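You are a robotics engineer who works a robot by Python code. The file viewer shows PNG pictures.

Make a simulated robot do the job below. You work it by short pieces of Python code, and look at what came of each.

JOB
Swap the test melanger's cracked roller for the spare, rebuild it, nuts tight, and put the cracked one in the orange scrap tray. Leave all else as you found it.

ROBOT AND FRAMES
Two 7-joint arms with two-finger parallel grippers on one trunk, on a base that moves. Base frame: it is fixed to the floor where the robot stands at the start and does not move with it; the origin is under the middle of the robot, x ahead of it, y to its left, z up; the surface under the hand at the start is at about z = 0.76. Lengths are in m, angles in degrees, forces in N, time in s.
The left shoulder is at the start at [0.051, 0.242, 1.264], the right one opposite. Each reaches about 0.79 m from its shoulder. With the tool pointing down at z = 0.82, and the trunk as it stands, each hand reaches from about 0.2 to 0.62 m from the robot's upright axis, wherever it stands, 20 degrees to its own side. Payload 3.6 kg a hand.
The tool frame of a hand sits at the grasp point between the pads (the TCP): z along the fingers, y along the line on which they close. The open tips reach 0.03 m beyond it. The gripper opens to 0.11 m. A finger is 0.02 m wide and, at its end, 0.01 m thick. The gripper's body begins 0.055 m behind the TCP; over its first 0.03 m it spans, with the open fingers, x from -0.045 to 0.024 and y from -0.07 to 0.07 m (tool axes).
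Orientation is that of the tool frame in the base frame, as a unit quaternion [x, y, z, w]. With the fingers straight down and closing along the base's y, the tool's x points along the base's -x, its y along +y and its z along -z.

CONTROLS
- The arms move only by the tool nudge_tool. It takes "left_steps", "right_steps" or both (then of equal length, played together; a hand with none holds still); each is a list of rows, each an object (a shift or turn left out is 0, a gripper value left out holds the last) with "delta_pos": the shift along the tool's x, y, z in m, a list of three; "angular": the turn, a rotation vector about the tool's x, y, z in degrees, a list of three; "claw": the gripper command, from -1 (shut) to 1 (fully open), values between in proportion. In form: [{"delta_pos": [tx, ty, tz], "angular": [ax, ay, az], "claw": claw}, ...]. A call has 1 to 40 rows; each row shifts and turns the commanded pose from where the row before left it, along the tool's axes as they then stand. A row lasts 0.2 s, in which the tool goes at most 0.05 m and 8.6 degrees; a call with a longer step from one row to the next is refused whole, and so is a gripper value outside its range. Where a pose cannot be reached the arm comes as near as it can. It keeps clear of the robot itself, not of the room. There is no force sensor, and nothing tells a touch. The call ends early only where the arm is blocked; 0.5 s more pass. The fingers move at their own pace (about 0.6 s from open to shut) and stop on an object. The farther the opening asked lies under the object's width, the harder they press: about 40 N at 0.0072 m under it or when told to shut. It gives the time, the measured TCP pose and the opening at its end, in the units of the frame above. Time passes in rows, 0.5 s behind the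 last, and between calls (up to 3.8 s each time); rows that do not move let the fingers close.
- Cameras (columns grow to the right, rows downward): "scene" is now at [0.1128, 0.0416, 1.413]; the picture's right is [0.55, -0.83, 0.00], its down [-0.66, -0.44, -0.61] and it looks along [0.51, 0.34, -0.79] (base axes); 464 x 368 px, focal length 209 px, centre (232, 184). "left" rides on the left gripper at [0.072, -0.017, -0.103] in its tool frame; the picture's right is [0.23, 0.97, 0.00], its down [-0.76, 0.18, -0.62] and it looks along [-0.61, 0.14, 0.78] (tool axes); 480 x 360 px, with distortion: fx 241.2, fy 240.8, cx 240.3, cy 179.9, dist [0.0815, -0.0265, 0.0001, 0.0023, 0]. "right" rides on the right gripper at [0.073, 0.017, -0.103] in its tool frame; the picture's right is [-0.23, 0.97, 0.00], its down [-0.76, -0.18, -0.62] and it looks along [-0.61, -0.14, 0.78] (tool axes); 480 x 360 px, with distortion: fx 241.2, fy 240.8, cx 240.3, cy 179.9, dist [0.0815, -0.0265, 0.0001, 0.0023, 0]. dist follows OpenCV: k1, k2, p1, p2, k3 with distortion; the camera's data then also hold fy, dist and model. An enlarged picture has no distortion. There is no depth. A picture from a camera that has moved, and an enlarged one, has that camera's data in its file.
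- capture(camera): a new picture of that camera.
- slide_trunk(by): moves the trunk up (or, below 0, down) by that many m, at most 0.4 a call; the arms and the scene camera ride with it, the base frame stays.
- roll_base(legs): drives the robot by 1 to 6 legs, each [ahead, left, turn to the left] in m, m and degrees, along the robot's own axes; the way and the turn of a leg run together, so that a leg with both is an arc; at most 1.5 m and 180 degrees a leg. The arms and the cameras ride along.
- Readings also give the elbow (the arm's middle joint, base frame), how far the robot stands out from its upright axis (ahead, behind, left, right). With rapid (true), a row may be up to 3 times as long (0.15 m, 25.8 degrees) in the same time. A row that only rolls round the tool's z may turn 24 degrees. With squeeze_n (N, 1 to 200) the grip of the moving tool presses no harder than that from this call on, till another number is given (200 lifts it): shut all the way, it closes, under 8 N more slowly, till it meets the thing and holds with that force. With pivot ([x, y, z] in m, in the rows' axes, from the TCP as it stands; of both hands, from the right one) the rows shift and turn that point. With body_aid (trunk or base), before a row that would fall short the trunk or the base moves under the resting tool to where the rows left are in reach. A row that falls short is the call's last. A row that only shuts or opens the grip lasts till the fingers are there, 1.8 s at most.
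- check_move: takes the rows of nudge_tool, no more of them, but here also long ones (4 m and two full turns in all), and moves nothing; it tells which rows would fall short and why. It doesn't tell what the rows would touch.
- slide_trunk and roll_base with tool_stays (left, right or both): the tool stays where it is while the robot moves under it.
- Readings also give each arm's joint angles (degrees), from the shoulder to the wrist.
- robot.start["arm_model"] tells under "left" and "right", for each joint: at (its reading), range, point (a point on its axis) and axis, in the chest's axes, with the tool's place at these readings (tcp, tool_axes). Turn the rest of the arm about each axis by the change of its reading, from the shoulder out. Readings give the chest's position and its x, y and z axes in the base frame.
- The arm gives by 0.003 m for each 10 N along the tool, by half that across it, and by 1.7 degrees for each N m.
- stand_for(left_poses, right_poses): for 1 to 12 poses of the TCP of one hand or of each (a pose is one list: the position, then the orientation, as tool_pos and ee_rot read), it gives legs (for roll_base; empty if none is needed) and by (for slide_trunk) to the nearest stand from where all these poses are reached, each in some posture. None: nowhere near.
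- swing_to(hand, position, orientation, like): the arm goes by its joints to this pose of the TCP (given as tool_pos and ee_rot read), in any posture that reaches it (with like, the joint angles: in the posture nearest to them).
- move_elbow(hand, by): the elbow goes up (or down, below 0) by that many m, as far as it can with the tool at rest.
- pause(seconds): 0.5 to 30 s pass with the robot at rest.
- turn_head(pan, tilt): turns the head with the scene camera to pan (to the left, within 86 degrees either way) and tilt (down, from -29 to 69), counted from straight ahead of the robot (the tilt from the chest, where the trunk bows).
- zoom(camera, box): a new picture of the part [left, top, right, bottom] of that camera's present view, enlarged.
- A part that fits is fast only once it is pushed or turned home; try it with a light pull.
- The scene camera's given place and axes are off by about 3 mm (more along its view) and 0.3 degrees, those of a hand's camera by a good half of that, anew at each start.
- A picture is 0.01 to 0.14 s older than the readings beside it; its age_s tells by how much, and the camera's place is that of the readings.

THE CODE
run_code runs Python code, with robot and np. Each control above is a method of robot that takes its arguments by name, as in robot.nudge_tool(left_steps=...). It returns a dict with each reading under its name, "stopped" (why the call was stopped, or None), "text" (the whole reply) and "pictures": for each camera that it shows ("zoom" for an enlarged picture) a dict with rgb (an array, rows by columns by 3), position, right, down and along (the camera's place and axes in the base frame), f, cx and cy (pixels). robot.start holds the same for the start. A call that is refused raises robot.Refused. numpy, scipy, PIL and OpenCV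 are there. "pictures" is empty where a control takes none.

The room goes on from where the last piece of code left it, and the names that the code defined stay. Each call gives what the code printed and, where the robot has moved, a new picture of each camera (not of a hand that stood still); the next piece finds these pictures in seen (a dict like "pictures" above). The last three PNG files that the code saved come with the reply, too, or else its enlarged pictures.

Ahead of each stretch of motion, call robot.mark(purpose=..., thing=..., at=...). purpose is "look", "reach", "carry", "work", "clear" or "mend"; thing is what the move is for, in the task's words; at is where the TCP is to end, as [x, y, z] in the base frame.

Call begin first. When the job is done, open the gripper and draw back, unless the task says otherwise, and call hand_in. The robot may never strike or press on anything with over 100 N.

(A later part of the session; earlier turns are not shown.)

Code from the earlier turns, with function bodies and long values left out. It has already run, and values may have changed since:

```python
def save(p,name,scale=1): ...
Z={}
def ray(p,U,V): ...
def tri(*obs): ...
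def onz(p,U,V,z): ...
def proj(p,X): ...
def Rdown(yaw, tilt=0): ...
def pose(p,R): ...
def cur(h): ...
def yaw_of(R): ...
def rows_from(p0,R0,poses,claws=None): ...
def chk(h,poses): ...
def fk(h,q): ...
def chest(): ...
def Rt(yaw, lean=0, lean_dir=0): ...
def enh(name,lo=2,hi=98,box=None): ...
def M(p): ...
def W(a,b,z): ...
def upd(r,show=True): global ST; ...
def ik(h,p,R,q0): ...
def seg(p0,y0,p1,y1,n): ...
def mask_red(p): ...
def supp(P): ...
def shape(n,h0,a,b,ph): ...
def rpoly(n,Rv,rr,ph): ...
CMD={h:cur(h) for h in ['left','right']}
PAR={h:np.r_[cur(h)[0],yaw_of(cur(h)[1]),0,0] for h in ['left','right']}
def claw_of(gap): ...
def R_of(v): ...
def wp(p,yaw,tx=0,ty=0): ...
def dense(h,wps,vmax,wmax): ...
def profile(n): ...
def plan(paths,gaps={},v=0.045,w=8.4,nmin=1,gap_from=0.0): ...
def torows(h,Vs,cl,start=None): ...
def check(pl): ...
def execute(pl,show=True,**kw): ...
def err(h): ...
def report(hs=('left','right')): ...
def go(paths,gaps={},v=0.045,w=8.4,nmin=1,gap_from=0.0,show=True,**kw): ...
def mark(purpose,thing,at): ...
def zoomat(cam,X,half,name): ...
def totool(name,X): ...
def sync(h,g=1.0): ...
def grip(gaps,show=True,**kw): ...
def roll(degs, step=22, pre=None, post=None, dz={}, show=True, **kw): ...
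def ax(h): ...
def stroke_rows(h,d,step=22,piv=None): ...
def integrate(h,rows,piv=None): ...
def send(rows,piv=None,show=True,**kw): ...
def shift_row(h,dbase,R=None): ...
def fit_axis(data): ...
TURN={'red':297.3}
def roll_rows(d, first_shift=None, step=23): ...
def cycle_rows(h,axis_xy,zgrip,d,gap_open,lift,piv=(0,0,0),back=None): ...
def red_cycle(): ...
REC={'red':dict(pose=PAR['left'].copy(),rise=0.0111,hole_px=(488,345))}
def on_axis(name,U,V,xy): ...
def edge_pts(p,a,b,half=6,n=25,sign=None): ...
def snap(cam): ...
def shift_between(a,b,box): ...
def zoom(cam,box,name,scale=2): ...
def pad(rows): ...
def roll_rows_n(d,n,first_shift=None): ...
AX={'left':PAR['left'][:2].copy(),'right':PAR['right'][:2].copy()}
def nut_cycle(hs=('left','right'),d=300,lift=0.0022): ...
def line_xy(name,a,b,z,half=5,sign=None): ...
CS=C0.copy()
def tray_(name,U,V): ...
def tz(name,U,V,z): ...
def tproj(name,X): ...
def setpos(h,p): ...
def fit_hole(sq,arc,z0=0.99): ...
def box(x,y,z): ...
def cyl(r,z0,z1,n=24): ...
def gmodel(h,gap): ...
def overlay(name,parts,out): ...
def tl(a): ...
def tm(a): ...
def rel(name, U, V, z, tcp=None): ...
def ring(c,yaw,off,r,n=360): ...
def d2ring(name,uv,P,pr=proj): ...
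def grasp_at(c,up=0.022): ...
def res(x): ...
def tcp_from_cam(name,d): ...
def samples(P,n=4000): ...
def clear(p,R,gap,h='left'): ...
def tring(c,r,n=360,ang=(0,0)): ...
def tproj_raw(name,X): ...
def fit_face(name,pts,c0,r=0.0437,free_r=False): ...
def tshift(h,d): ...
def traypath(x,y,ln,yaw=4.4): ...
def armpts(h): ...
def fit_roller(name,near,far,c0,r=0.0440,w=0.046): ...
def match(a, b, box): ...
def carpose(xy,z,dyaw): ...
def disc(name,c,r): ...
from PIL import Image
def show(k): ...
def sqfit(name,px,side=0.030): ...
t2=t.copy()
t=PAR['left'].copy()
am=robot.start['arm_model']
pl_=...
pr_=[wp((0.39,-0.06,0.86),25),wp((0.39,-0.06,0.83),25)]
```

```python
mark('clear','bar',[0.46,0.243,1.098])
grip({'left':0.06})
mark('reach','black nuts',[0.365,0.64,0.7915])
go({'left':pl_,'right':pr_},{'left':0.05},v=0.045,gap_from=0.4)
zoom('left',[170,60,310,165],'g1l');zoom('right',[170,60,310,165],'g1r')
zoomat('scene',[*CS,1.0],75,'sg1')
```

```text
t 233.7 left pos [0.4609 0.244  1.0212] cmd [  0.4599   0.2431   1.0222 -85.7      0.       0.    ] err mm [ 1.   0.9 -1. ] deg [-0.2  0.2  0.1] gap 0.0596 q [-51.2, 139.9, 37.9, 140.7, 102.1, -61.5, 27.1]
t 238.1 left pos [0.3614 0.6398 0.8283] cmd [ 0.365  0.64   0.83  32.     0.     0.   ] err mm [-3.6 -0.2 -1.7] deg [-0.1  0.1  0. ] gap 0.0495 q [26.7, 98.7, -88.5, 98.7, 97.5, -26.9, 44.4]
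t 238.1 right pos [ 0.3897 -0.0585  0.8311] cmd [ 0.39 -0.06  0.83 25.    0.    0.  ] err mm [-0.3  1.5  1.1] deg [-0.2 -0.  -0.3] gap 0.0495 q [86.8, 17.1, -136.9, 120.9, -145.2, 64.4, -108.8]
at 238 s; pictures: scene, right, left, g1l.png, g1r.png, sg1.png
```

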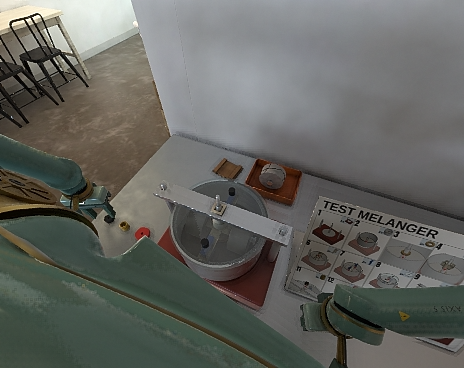

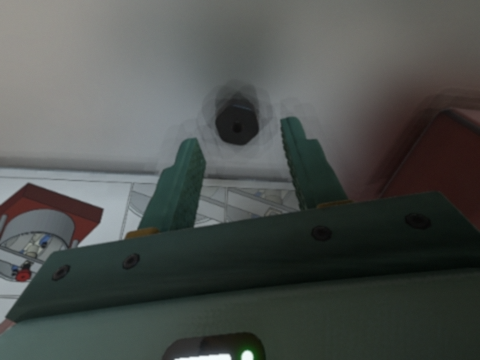

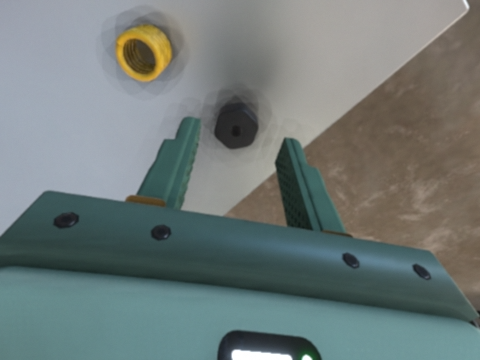

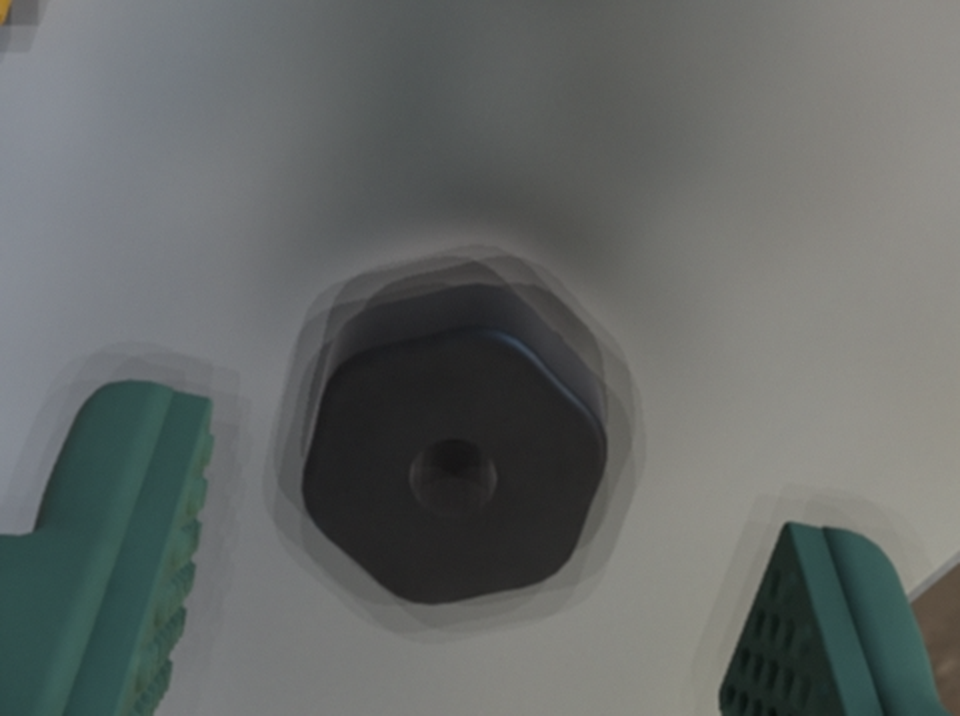

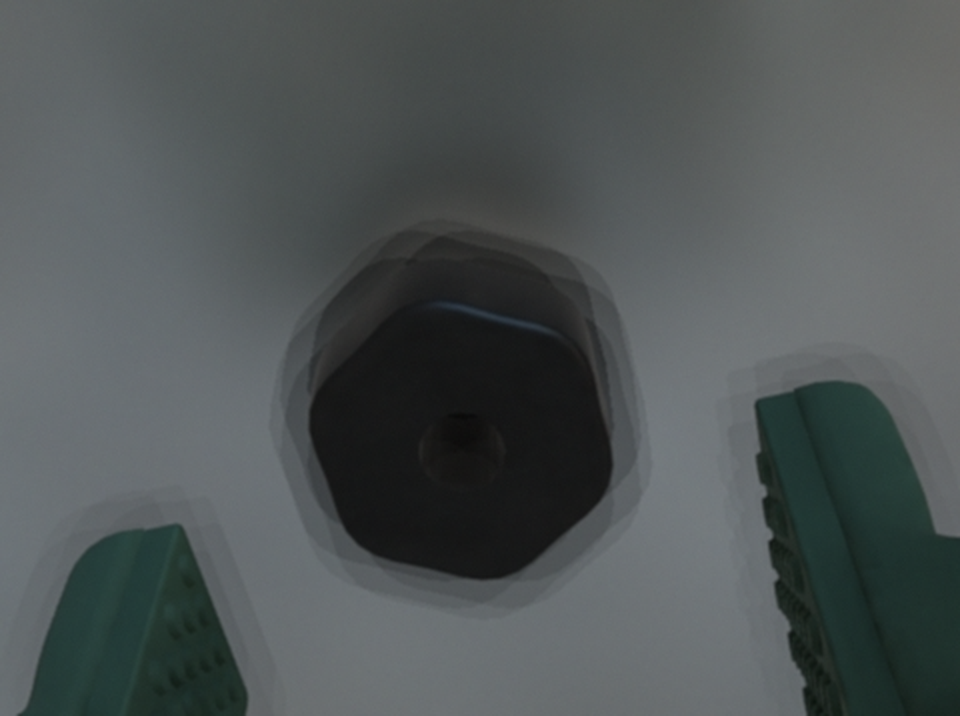

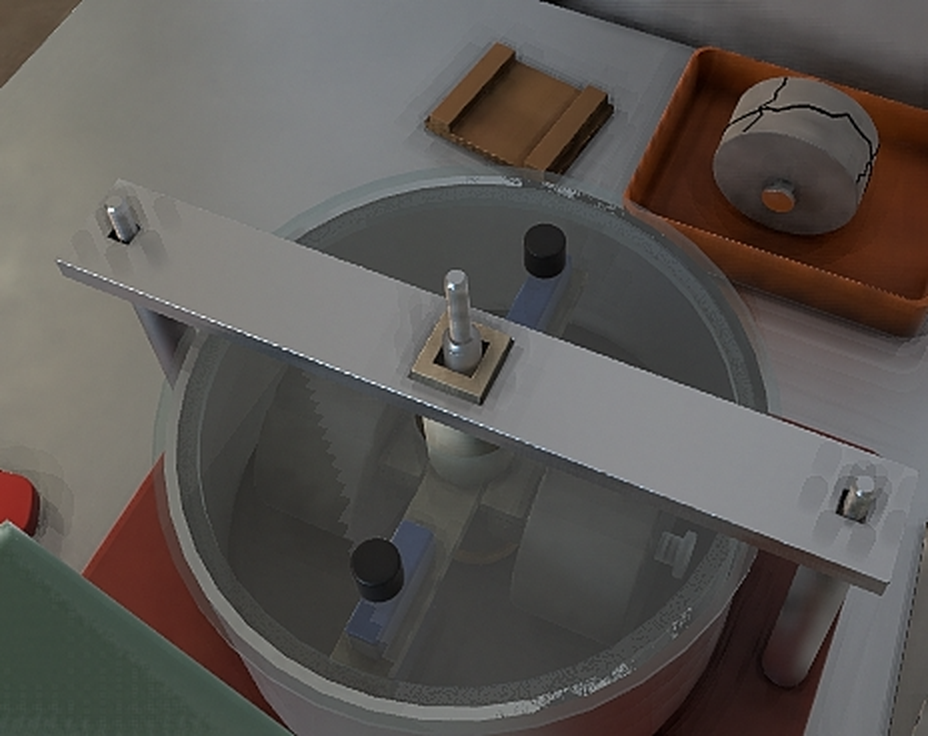

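```python
AXT={'left':tz('nl7',480,383,0.015),'right':tz('nr7',494,386,0.015)};print(AXT)
nl=tz('g1l',453,478,0.052);nr=tz('g1r',462,452,0.0545);print(nl,nr)
tl=tshift('left',nl-AXT['left']);tr=tshift('right',nr-AXT['right']);print(tl,tr)
tl[2]=max(tl[2],0.792);tr[2]=max(tr[2],0.7915)
a=tl.copy();a[2]+=0.015;b=tr.copy();b[2]+=0.015
go({'left':[a,tl],'right':[b,tr]},v=0.015)
zoom('left',[190,115,290,190],'g2l');zoom('right',[190,115,290,190],'g2r')
```

```text
{'left': array([0.0006, 0.0002, 0.015 ]), 'right': array([-0.0009,  0.    ,  0.015 ])}
[-0.0034 -0.0018  0.052 ] [-0.0016 -0.003   0.0545]
[ 0.36945203  0.64042358  0.793      32.          0.          0.        ] [ 0.39190227 -0.06242309  0.7905     25.          0.          0.        ]
t 239.2 left pos [0.3675 0.641  0.793 ] cmd [ 0.3695  0.6404  0.793  32.      0.      0.    ] err mm [-2.   0.6  0. ] deg [-0.1  0.1  0. ] gap 0.0495 q [25.8, 92.2, -88.9, 91.8, 97.9, -25.4, 42.9]
t 239.2 right pos [ 0.3893 -0.0608  0.7923] cmd [ 0.3919 -0.0624  0.7915 25.      0.      0.    ] err mm [-2.6  1.6  0.8] deg [-0.2 -0.  -0.3] gap 0.0495 q [81.6, 16.2, -138.3, 114.3, -147.3, 61.3, -109.0]
at 239 s; pictures: scene, right, left, g2l.png, g2r.png
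```

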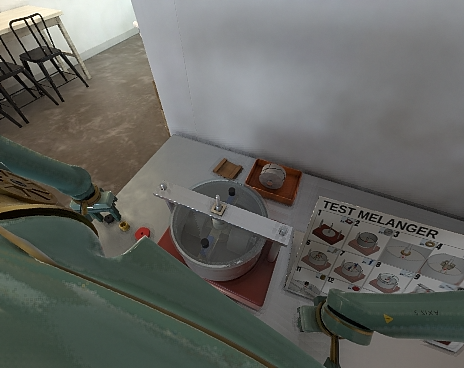

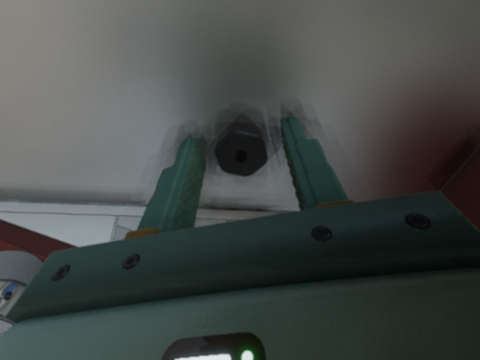

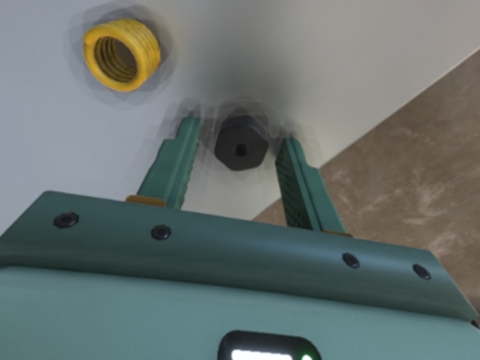

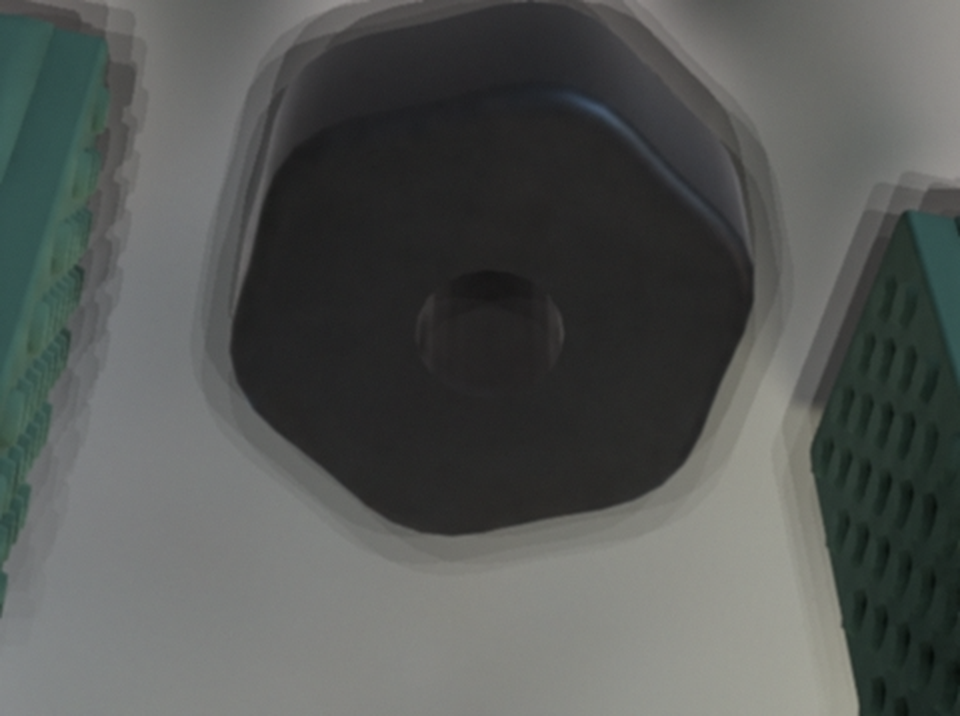

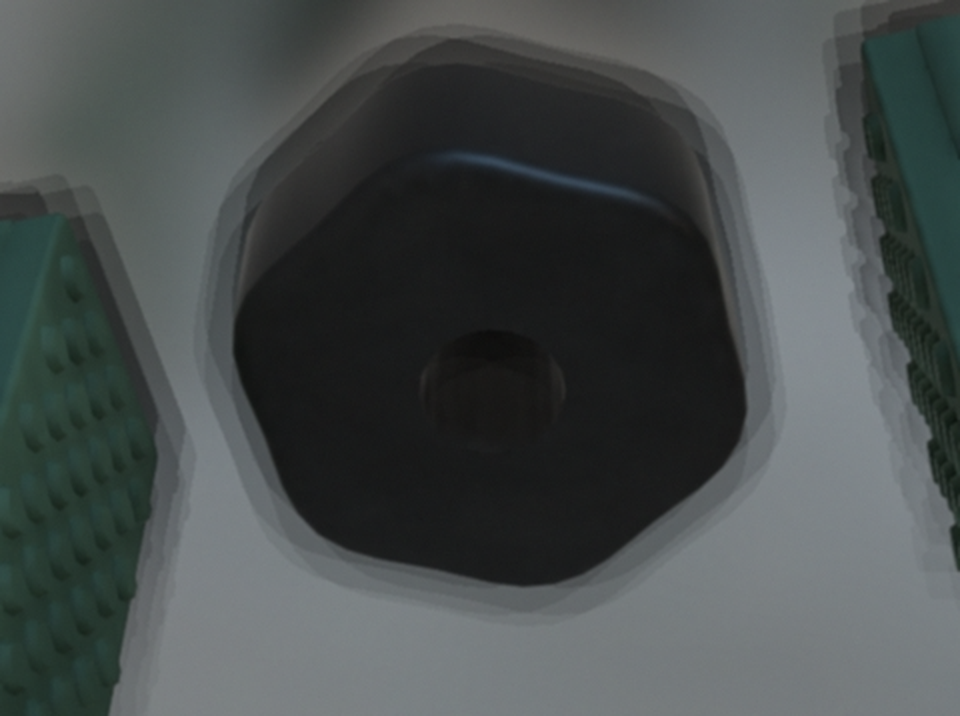

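```python
d=tz('g2l',490,332,0.0148)-AXT['left'];d[2]=0;print(d)
go({'left':[tshift('left',d*0.9)]},v=0.01)
zoom('left',[190,115,290,190],'g3l')
print(match('g2l','g3l',[400,255,580,410]))
```

```text
[ 0.0037 -0.0003  0.    ]
t 239.9 left pos [0.3652 0.6376 0.7917] cmd [ 0.3668  0.6384  0.793  32.      0.      0.    ] err mm [-1.6 -0.8 -1.3] deg [-0.1  0.1  0. ] gap 0.0495 q [25.5, 92.5, -89.0, 92.5, 96.5, -24.9, 44.2]
(array([-3.8, 45.5], dtype=float32), 0.93)
at 240 s; pictures: scene, g3l.png
```

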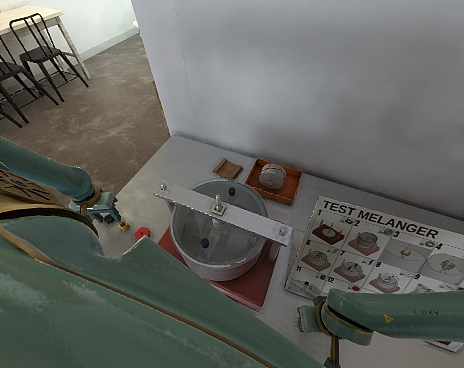

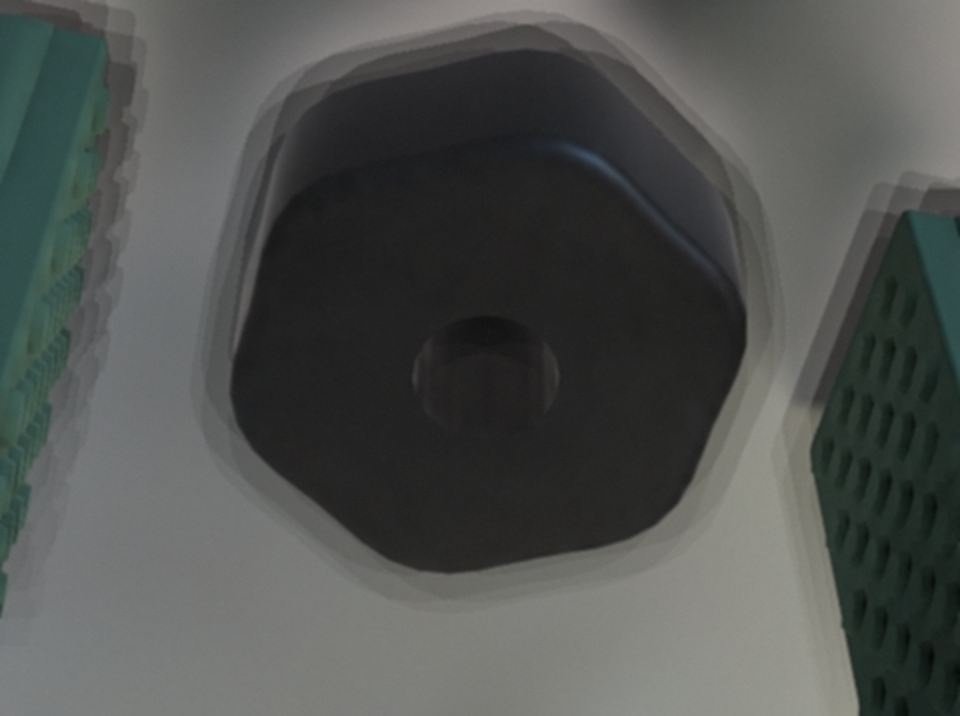

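```python
grip({'left':0.0,'right':0.0})
zoom('left',[190,115,290,190],'g4l');zoom('right',[190,115,290,190],'g4r')
def Lpath(y): return [wp((0.366,0.639,0.86),32),wp((0.41,0.59,0.98),32+(y-32)*0.4),wp((0.458,0.47,1.08),32+(y-32)*0.8),wp((0.4484,0.391,1.082),y),wp((0.4484,0.391,1.074),y)]
Rp=[wp((0.392,-0.062,0.86),25),wp((0.41,-0.05,0.97),25),wp((0.455,0.02,1.075),25),wp((0.4703,0.0963,1.082),25),wp((0.4703,0.0963,1.074),25)]
for y in (55,75,95):
    print(y,check(plan({'left':Lpath(y),'right':Rp})))
```

```text
t 240.6 left pos [0.3653 0.6378 0.7913] cmd [ 0.3668  0.6384  0.793  32.      0.      0.    ] err mm [-1.5 -0.6 -1.7] deg [-0.1  0.1  0. ] gap 0.0306 q [25.5, 92.4, -89.0, 92.4, 96.5, -25.0, 44.2]
t 240.6 right pos [ 0.3896 -0.0608  0.7921] cmd [ 0.3919 -0.0624  0.7915 25.      0.      0.    ] err mm [-2.3  1.6  0.6] deg [-0.2 -0.  -0.3] gap 0.0304 q [81.6, 16.2, -138.3, 114.1, -147.1, 61.3, -109.1]
55 every row is in reach
75 every row is in reach
95 every row is in reach
at 241 s; pictures: scene, right, left, g4l.png, g4r.png
```

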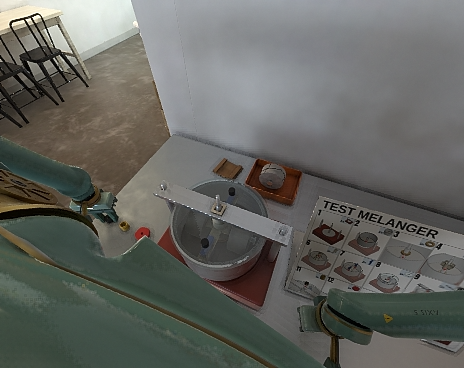

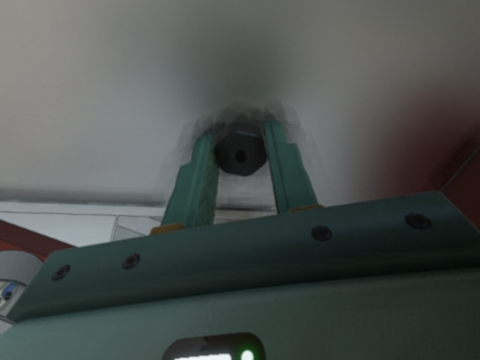

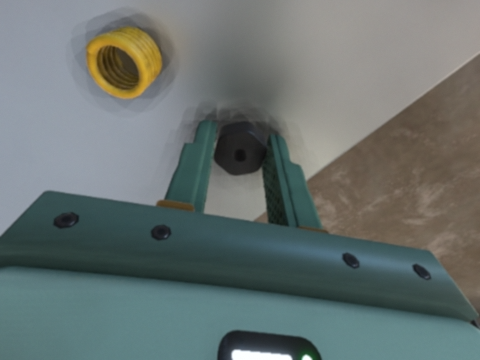

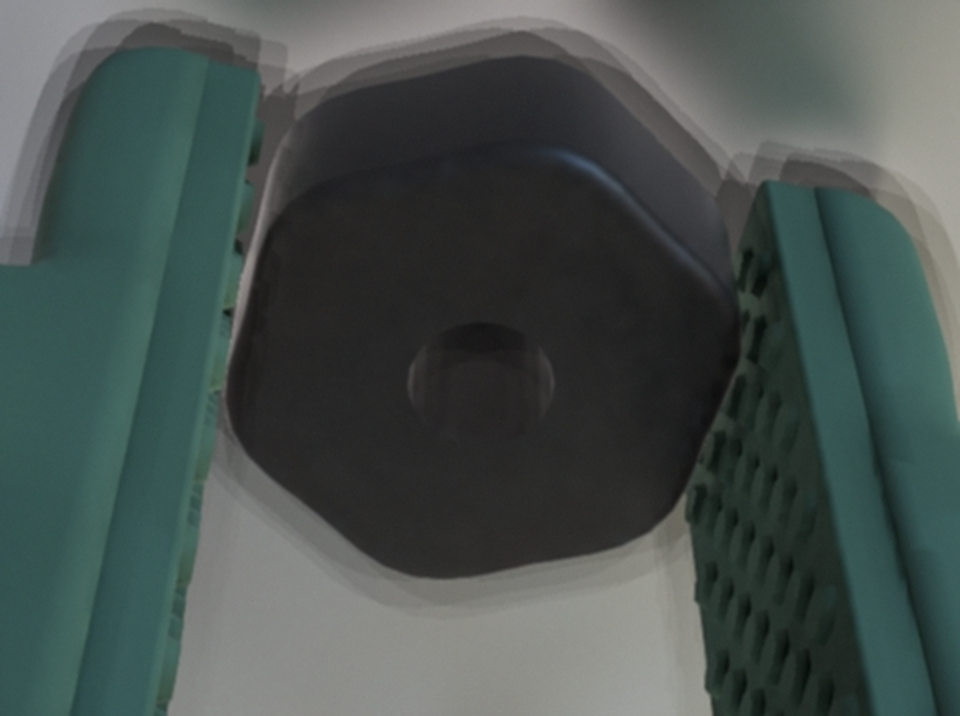

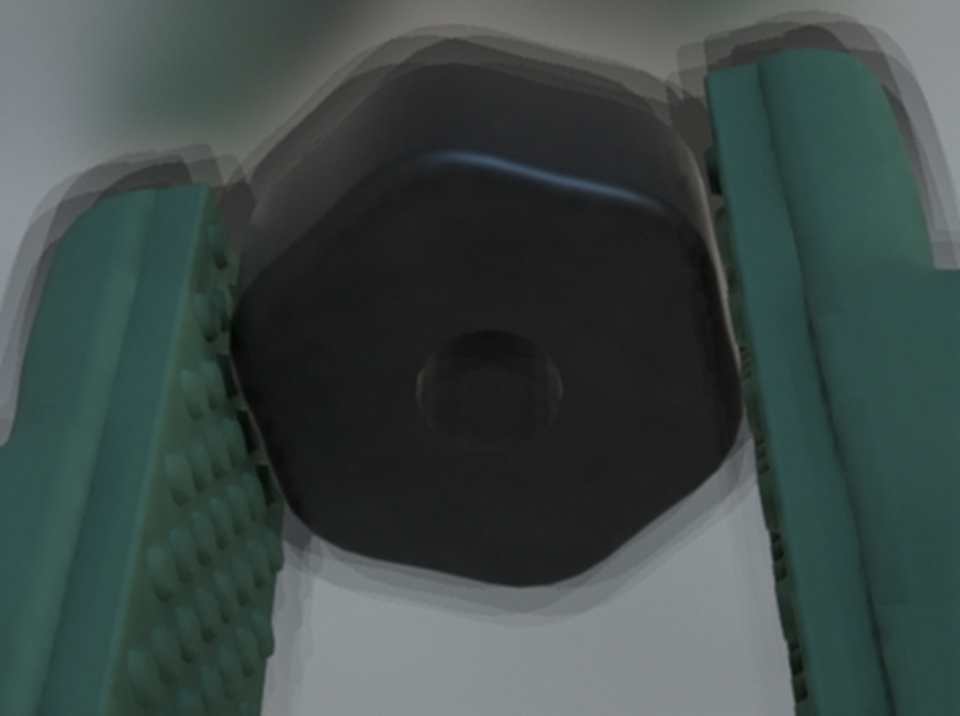

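```python
for y in (55,85,115):
    print(y,check(plan({'left':Lpath(y)+[wp((0.4484,0.391,1.045),y),wp((0.4484,0.391,1.04),y-300)]}))[:400])
print(check(plan({'right':Rp+[wp((0.4703,0.0963,1.045),25),wp((0.4703,0.0963,1.04),-275)]}))[:400])
```

```text
55 every row is in reach
85 every row is in reach
115 every row is in reach
every row is in reach
at 241 s; pictures: scene
```

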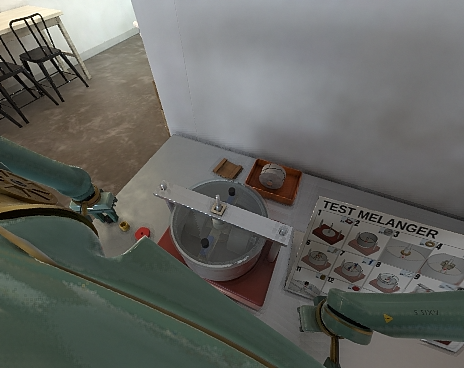

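```python
mark('carry','black nuts',[0.4484,0.391,1.043])
go({'left':Lpath(55),'right':Rp},v=0.045)
zoom('left',[170,60,310,165],'g5l');zoom('right',[170,60,310,165],'g5r');show('nr6')
```

```text
t 244.1 left pos [0.4495 0.3922 1.0731] cmd [ 0.4484  0.391   1.074  55.      0.      0.    ] err mm [ 1.1  1.2 -0.9] deg [-0.2  0.   0.3] gap 0.0306 q [2.5, 117.6, -10.8, 143.4, 116.8, -70.7, 130.2]
t 244.1 right pos [0.4706 0.0959 1.0753] cmd [ 0.4703  0.0963  1.074  25.      0.      0.    ] err mm [ 0.3 -0.4  1.3] deg [-0.2 -0.  -0.3] gap 0.0304 q [114.9, 0.4, -107.1, 107.2, -98.0, 81.5, -133.3]
at 244 s; pictures: scene, right, left, g5l.png, g5r.png, nr6_v.png
```

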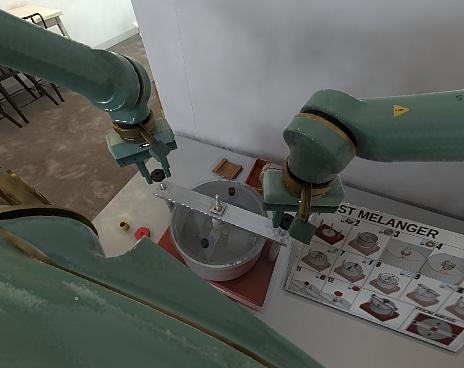

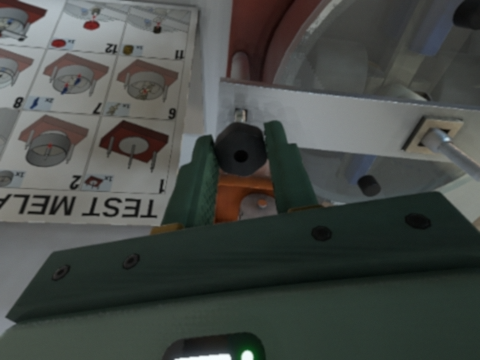

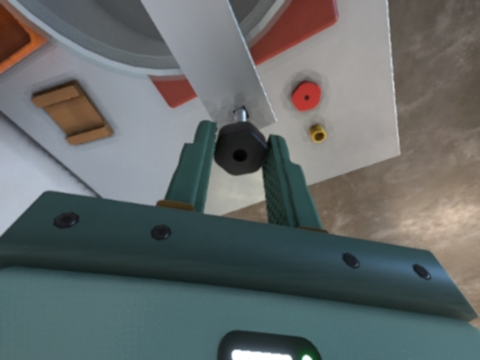

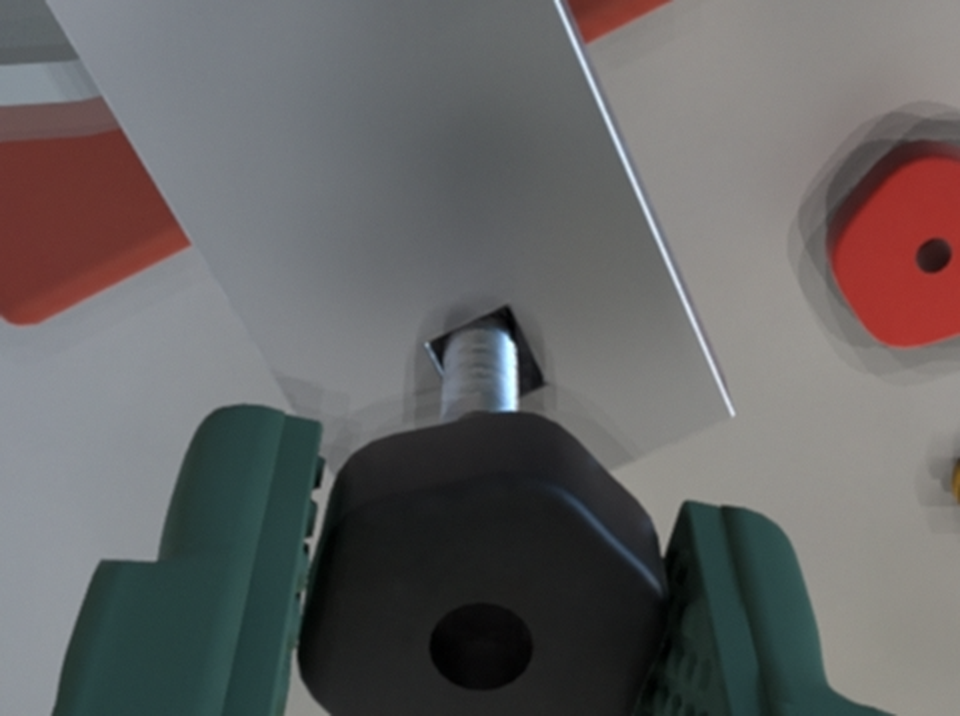

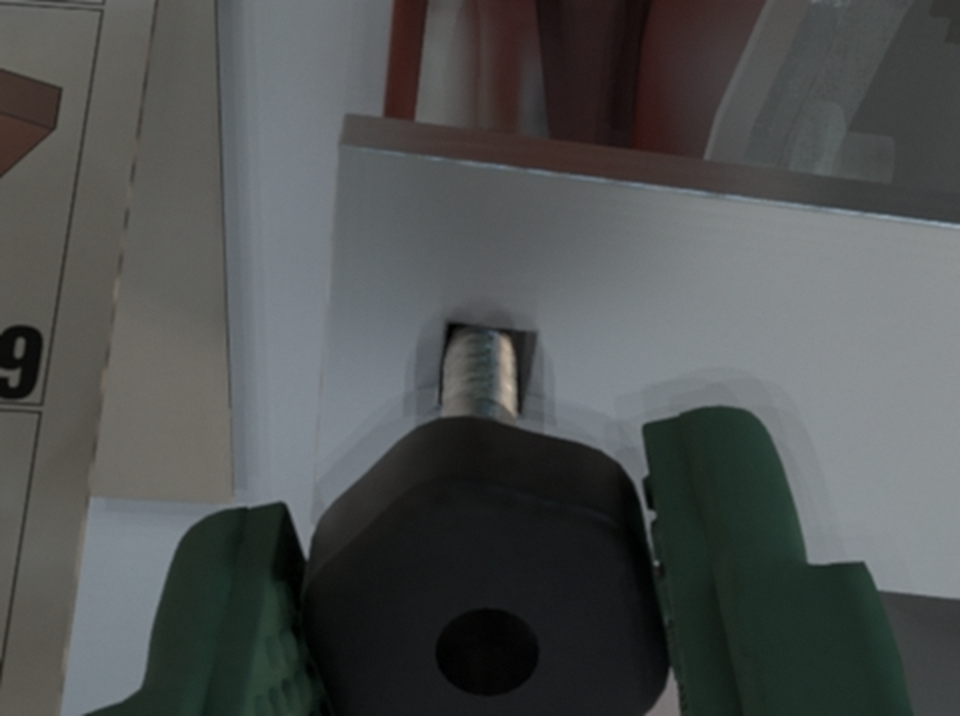

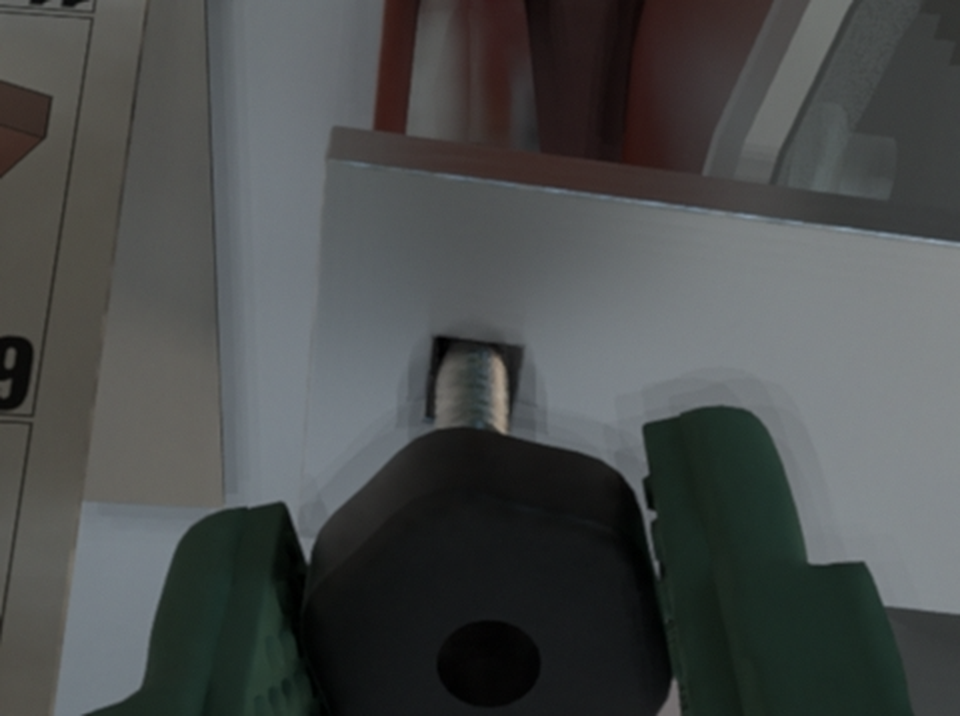

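```python
zoomat('scene',[*AX['left'],1.03],20,'sg5l');zoomat('scene',[*AX['right'],1.03],20,'sg5r')
for n,a,b in (('g5l',(425,343),(546,384)),('nl6',(413,348),(535,387)),('g5r',(446,322),(527,413)),('nr6',(433,335),(513,427))):
    z=Z[n]['tool'][0][2]-1.0015
    print(n,round(z,4),((tz(n,*a,z)+tz(n,*b,z))/2).round(4),np.linalg.norm(tz(n,*a,z)-tz(n,*b,z)).round(4))
print('nut holes',tz('g4l',481,383,0.015),tz('g4r',490,390,0.015),tz('nl7',481,386,0.015),tz('nr7',491,407,0.015))
```

```text
g5l 0.0716 [0.001  0.0006 0.0716] 0.0141
nl6 0.0726 [-0.0001 -0.0004  0.0726] 0.0142
g5r 0.0738 [-0.0015 -0.0003  0.0738] 0.014
nr6 0.073 [-0.0023 -0.002   0.073 ] 0.0142
nut holes [0.0006 0.0002 0.015 ] [-0.0011 -0.0003  0.015 ] [0.0004 0.0003 0.015 ] [-0.0023 -0.0005  0.015 ]
at 244 s; pictures: sg5l.png, sg5r.png
```

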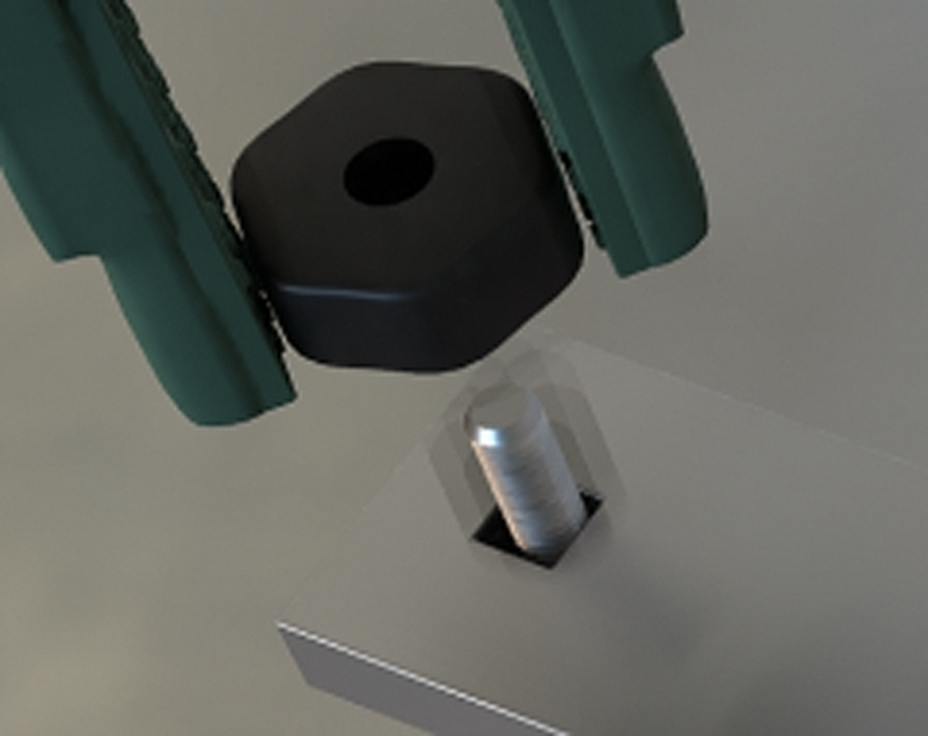

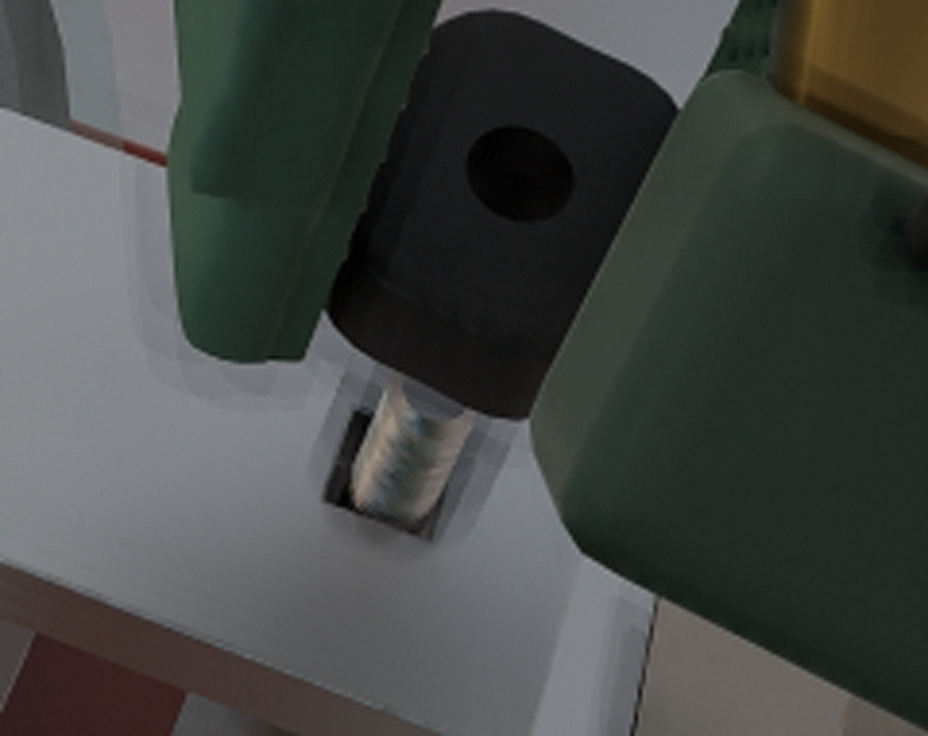

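```python
for n,h,a,b in (('sg5l','left',(389,172),(499,408)),('sg5r','right',(520,174),(434,385))):
    z=cur(h)[0][2]-0.015
    A_=onz(n,*a,z);B_=onz(n,*b,1.0215);d=B_-A_;d[2]=0
    print(h,A_.round(4),B_.round(4),'stud-nut base',d.round(4),'tool',CMD[h][1].inv().apply(d).round(4))
print(onz('sg5l',537,519,1.0015),onz('sg5r',398,478,1.0015))
```

```text
left [0.4499 0.3918 1.0581] [0.4501 0.3908 1.0215] stud-nut base [ 0.0002 -0.001   0.    ] tool [ 0.0007 -0.0007  0.    ]
right [0.472  0.0985 1.0603] [0.4722 0.0979 1.0215] stud-nut base [ 0.0002 -0.0006  0.    ] tool [ 0.0001 -0.0006  0.    ]
[0.45   0.3924 1.0015] [0.4729 0.0974 1.0015]
at 244 s; pictures: none, as the robot has not moved
```

```python
tl=tshift('left',[0.0009,-0.0004,0]);tl[2]=1.0585;tl[3]=75
tr=tshift('right',[0,-0.0006,0]);tr[2]=1.0572;tr[3]=40
go({'left':[tl],'right':[tr]},v=0.01)
zoomat('scene',[*AX['left'],1.03],20,'sg6l');zoomat('scene',[*AX['right'],1.03],20,'sg6r')
zoom('left',[170,60,310,165],'g6l');zoom('right',[170,60,310,165],'g6r')
a=np.hstack([Z['g6l']['rgb'],Z['g6r']['rgb']]);Image.fromarray(a).resize((1920,716),Image.LANCZOS).save('g6.png')
show('sg6l');show('sg6r')
```

```text
t 245.5 left pos [0.4477 0.3904 1.0578] cmd [ 0.4482  0.39    1.0585 75.      0.      0.    ] err mm [-0.5  0.4 -0.7] deg [-0.1  0.1  0. ] gap 0.0306 q [-3.3, 119.0, -9.9, 143.3, 111.8, -65.7, 150.5]
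t 245.5 right pos [0.4714 0.0964 1.0582] cmd [ 0.4706  0.0958  1.0572 40.      0.      0.    ] err mm [0.8 0.6 1. ] deg [-0.1  0.1 -0.4] gap 0.0304 q [113.4, -0.5, -109.3, 106.8, -98.9, 79.1, -146.8]
at 246 s; pictures: scene, right, left, g6.png, sg6l_v.png, sg6r_v.png
```

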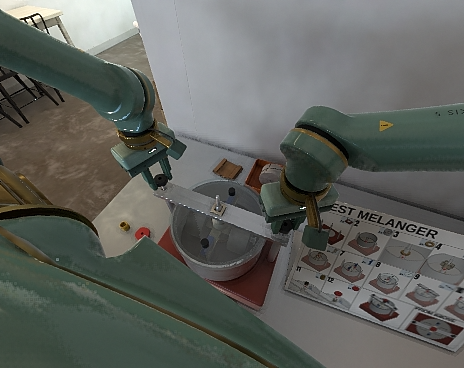

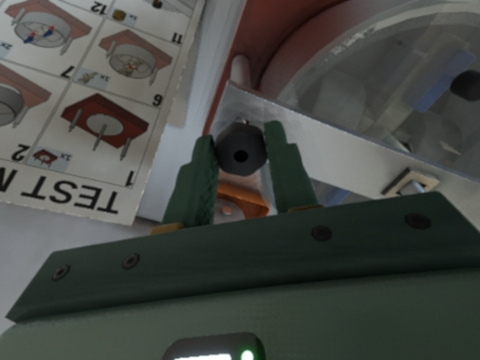

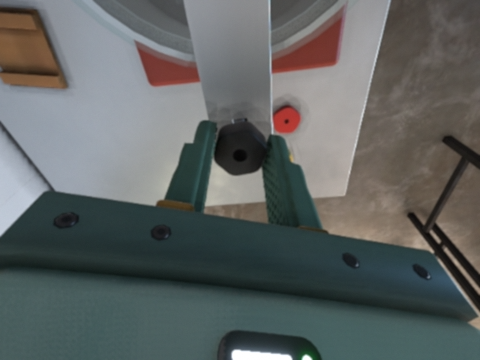

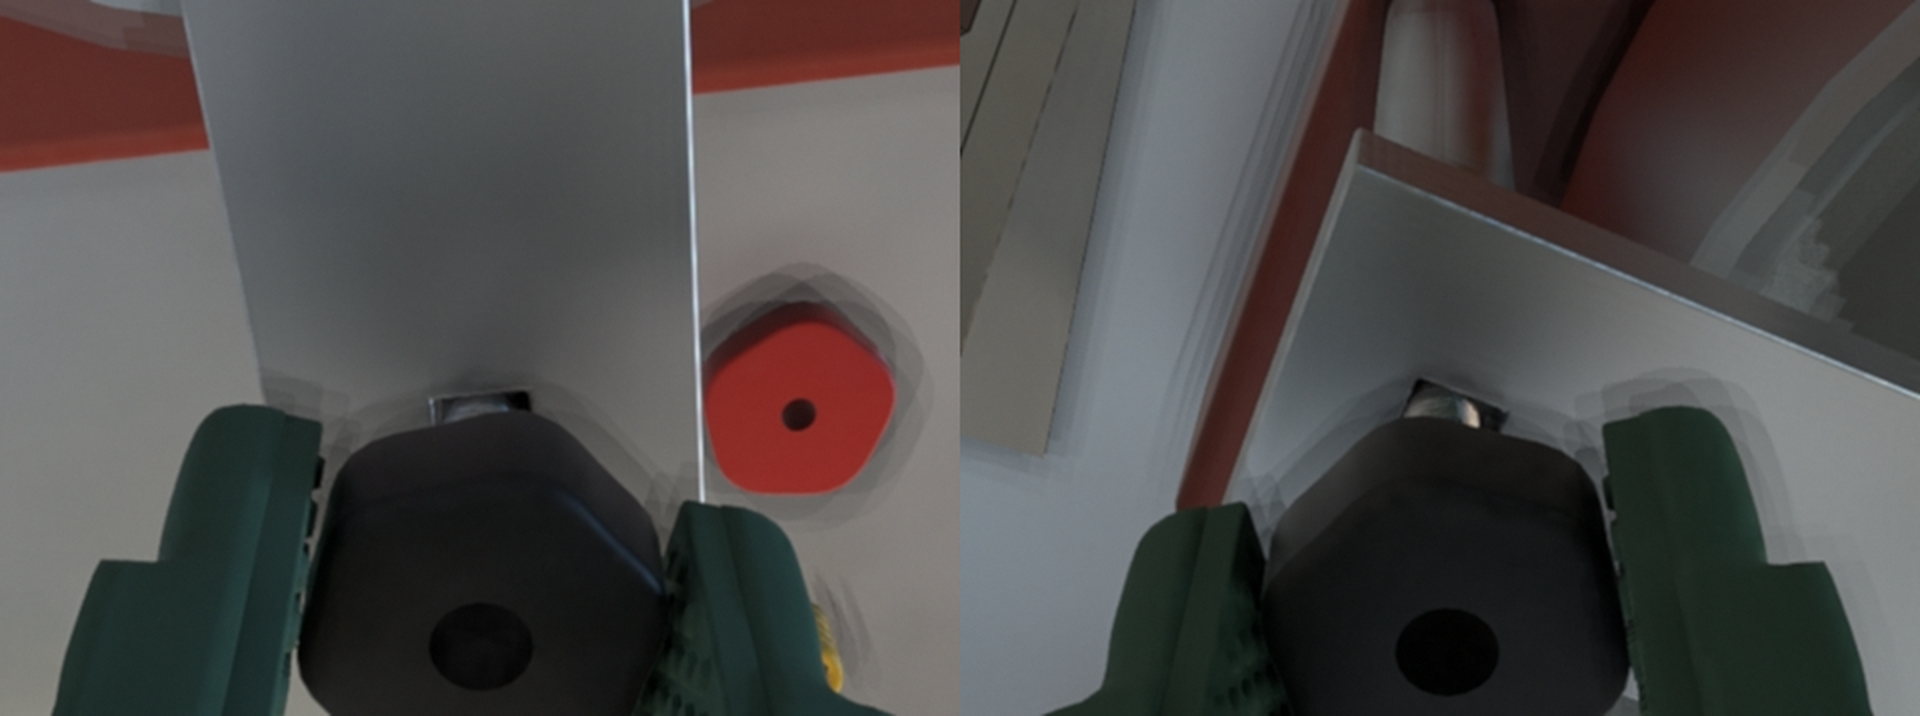

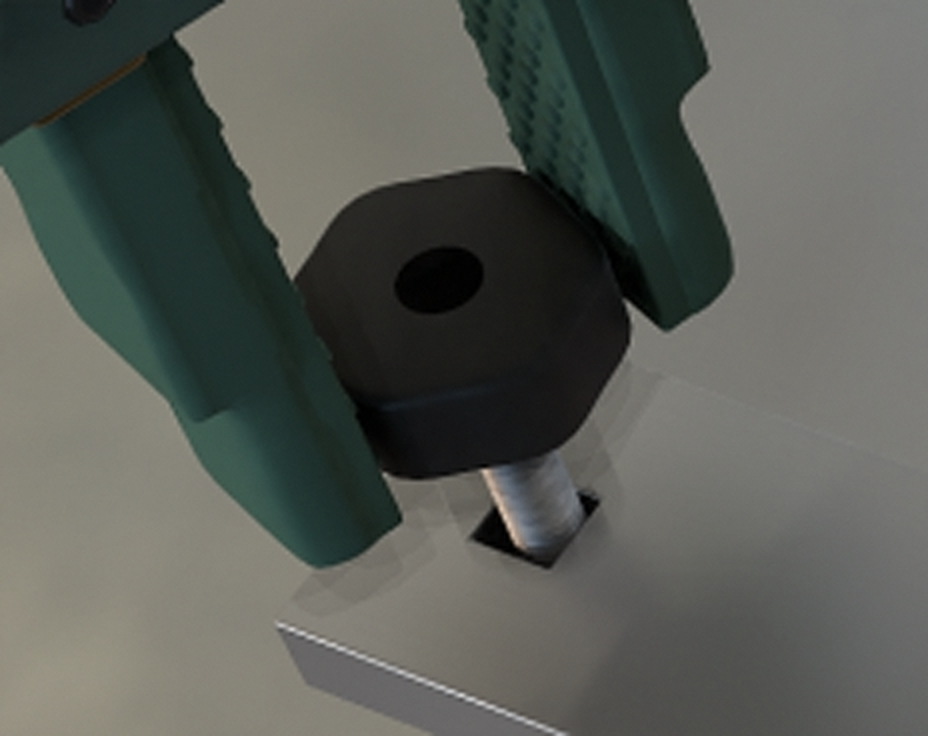

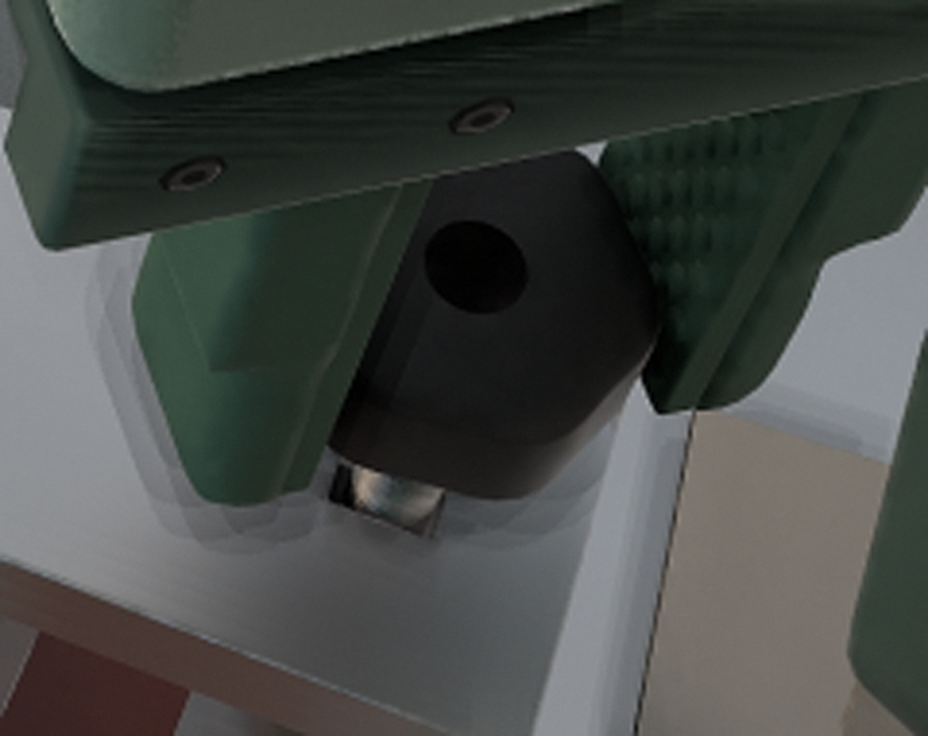

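```python
for n,h,a,B_ in (('sg6l','left',(439,280),onz('sg5l',499,408,1.0215)),('sg6r','right',(476,268),onz('sg5r',434,385,1.0215))):
    z=cur(h)[0][2]-0.015
    A_=onz(n,*a,z);d=B_-A_;d[2]=0
    print(h,A_.round(4),B_.round(4),'stud-nut base',d.round(4),'tool',CMD[h][1].inv().apply(d).round(4))
# hand cameras: near edge of the bar's hole
for n,h,a,b,nut in (('g6l','left',(429,396),(529,390),(0.0006,0.0002)),('g6r','right',(459,378),(551,412),(-0.0011,-0.0003))):
    z=Z[n]['tool'][0][2]-1.0015;A_=tz(n,*a,z);B_=tz(n,*b,z);e=(B_-A_)/np.linalg.norm(B_-A_);nn=np.array([-e[1],e[0],0]);
    if nn[0]>0: nn=-nn
    c=(A_+B_)/2+nn*0.005;s=c+CMD[h][1].inv().apply([0,-0.0008,0])
    print(h,np.linalg.norm(B_-A_).round(4),'stud-nut tool',(s[:2]-nut).round(4))
```

```text
left [0.4497 0.3907 1.0428] [0.4501 0.3908 1.0215] stud-nut base [0.0004 0.0001 0.    ] tool [-0.0002 -0.0004  0.    ]
right [0.4722 0.0987 1.0432] [0.4722 0.0979 1.0215] stud-nut base [ 0.     -0.0008  0.    ] tool [ 0.0005 -0.0006  0.    ]
left 0.0101 stud-nut tool [-0.0004  0.0001]
right 0.0102 stud-nut tool [ 0.     -0.0006]
at 246 s; pictures: none, as the robot has not moved
```

```python
tl=PAR['left'].copy();tl[:2]+=(0.0002,0.0002);tl[2]=1.0565;tl2=tl.copy();tl2[2]=1.0465
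tr=PAR['right'].copy();tr[:2]+=(0.0001,-0.0008);tr[2]=1.0552;tr2=tr.copy();tr2[2]=1.0452
go({'left':[tl,tl2],'right':[tr,tr2]},v=0.003)
def both(n,box=[190,115,290,190]):
    zoom('left',box,n+'l');zoom('right',box,n+'r')
    a=np.hstack([Z[n+'l']['rgb'],Z[n+'r']['rgb']]).astype(float);a=255*(a/255)**0.7
    import os
    for s in 'lr':
        try: os.remove(n+s+'.png')
        except Exception as e: pass
    Image.fromarray(a.astype(np.uint8)).resize((1920,716),Image.LANCZOS).save(n+'.png')
both('g7')
```

```text
t 247.3 left pos [0.4488 0.3911 1.0457] cmd [ 0.4484  0.3902  1.0465 75.      0.      0.    ] err mm [ 0.4  0.9 -0.8] deg [-0.1  0.1  0. ] gap 0.0306 q [-6.5, 117.7, -9.3, 143.0, 108.3, -65.1, 151.9]
t 247.3 right pos [0.4691 0.0962 1.0475] cmd [ 0.4707  0.095   1.0452 40.      0.      0.    ] err mm [-1.6  1.2  2.3] deg [-0.1  0.1 -0.4] gap 0.0304 q [112.2, -0.8, -110.4, 107.1, -100.1, 77.9, -145.4]
at 247 s; pictures: scene, right, left, g7.png
```

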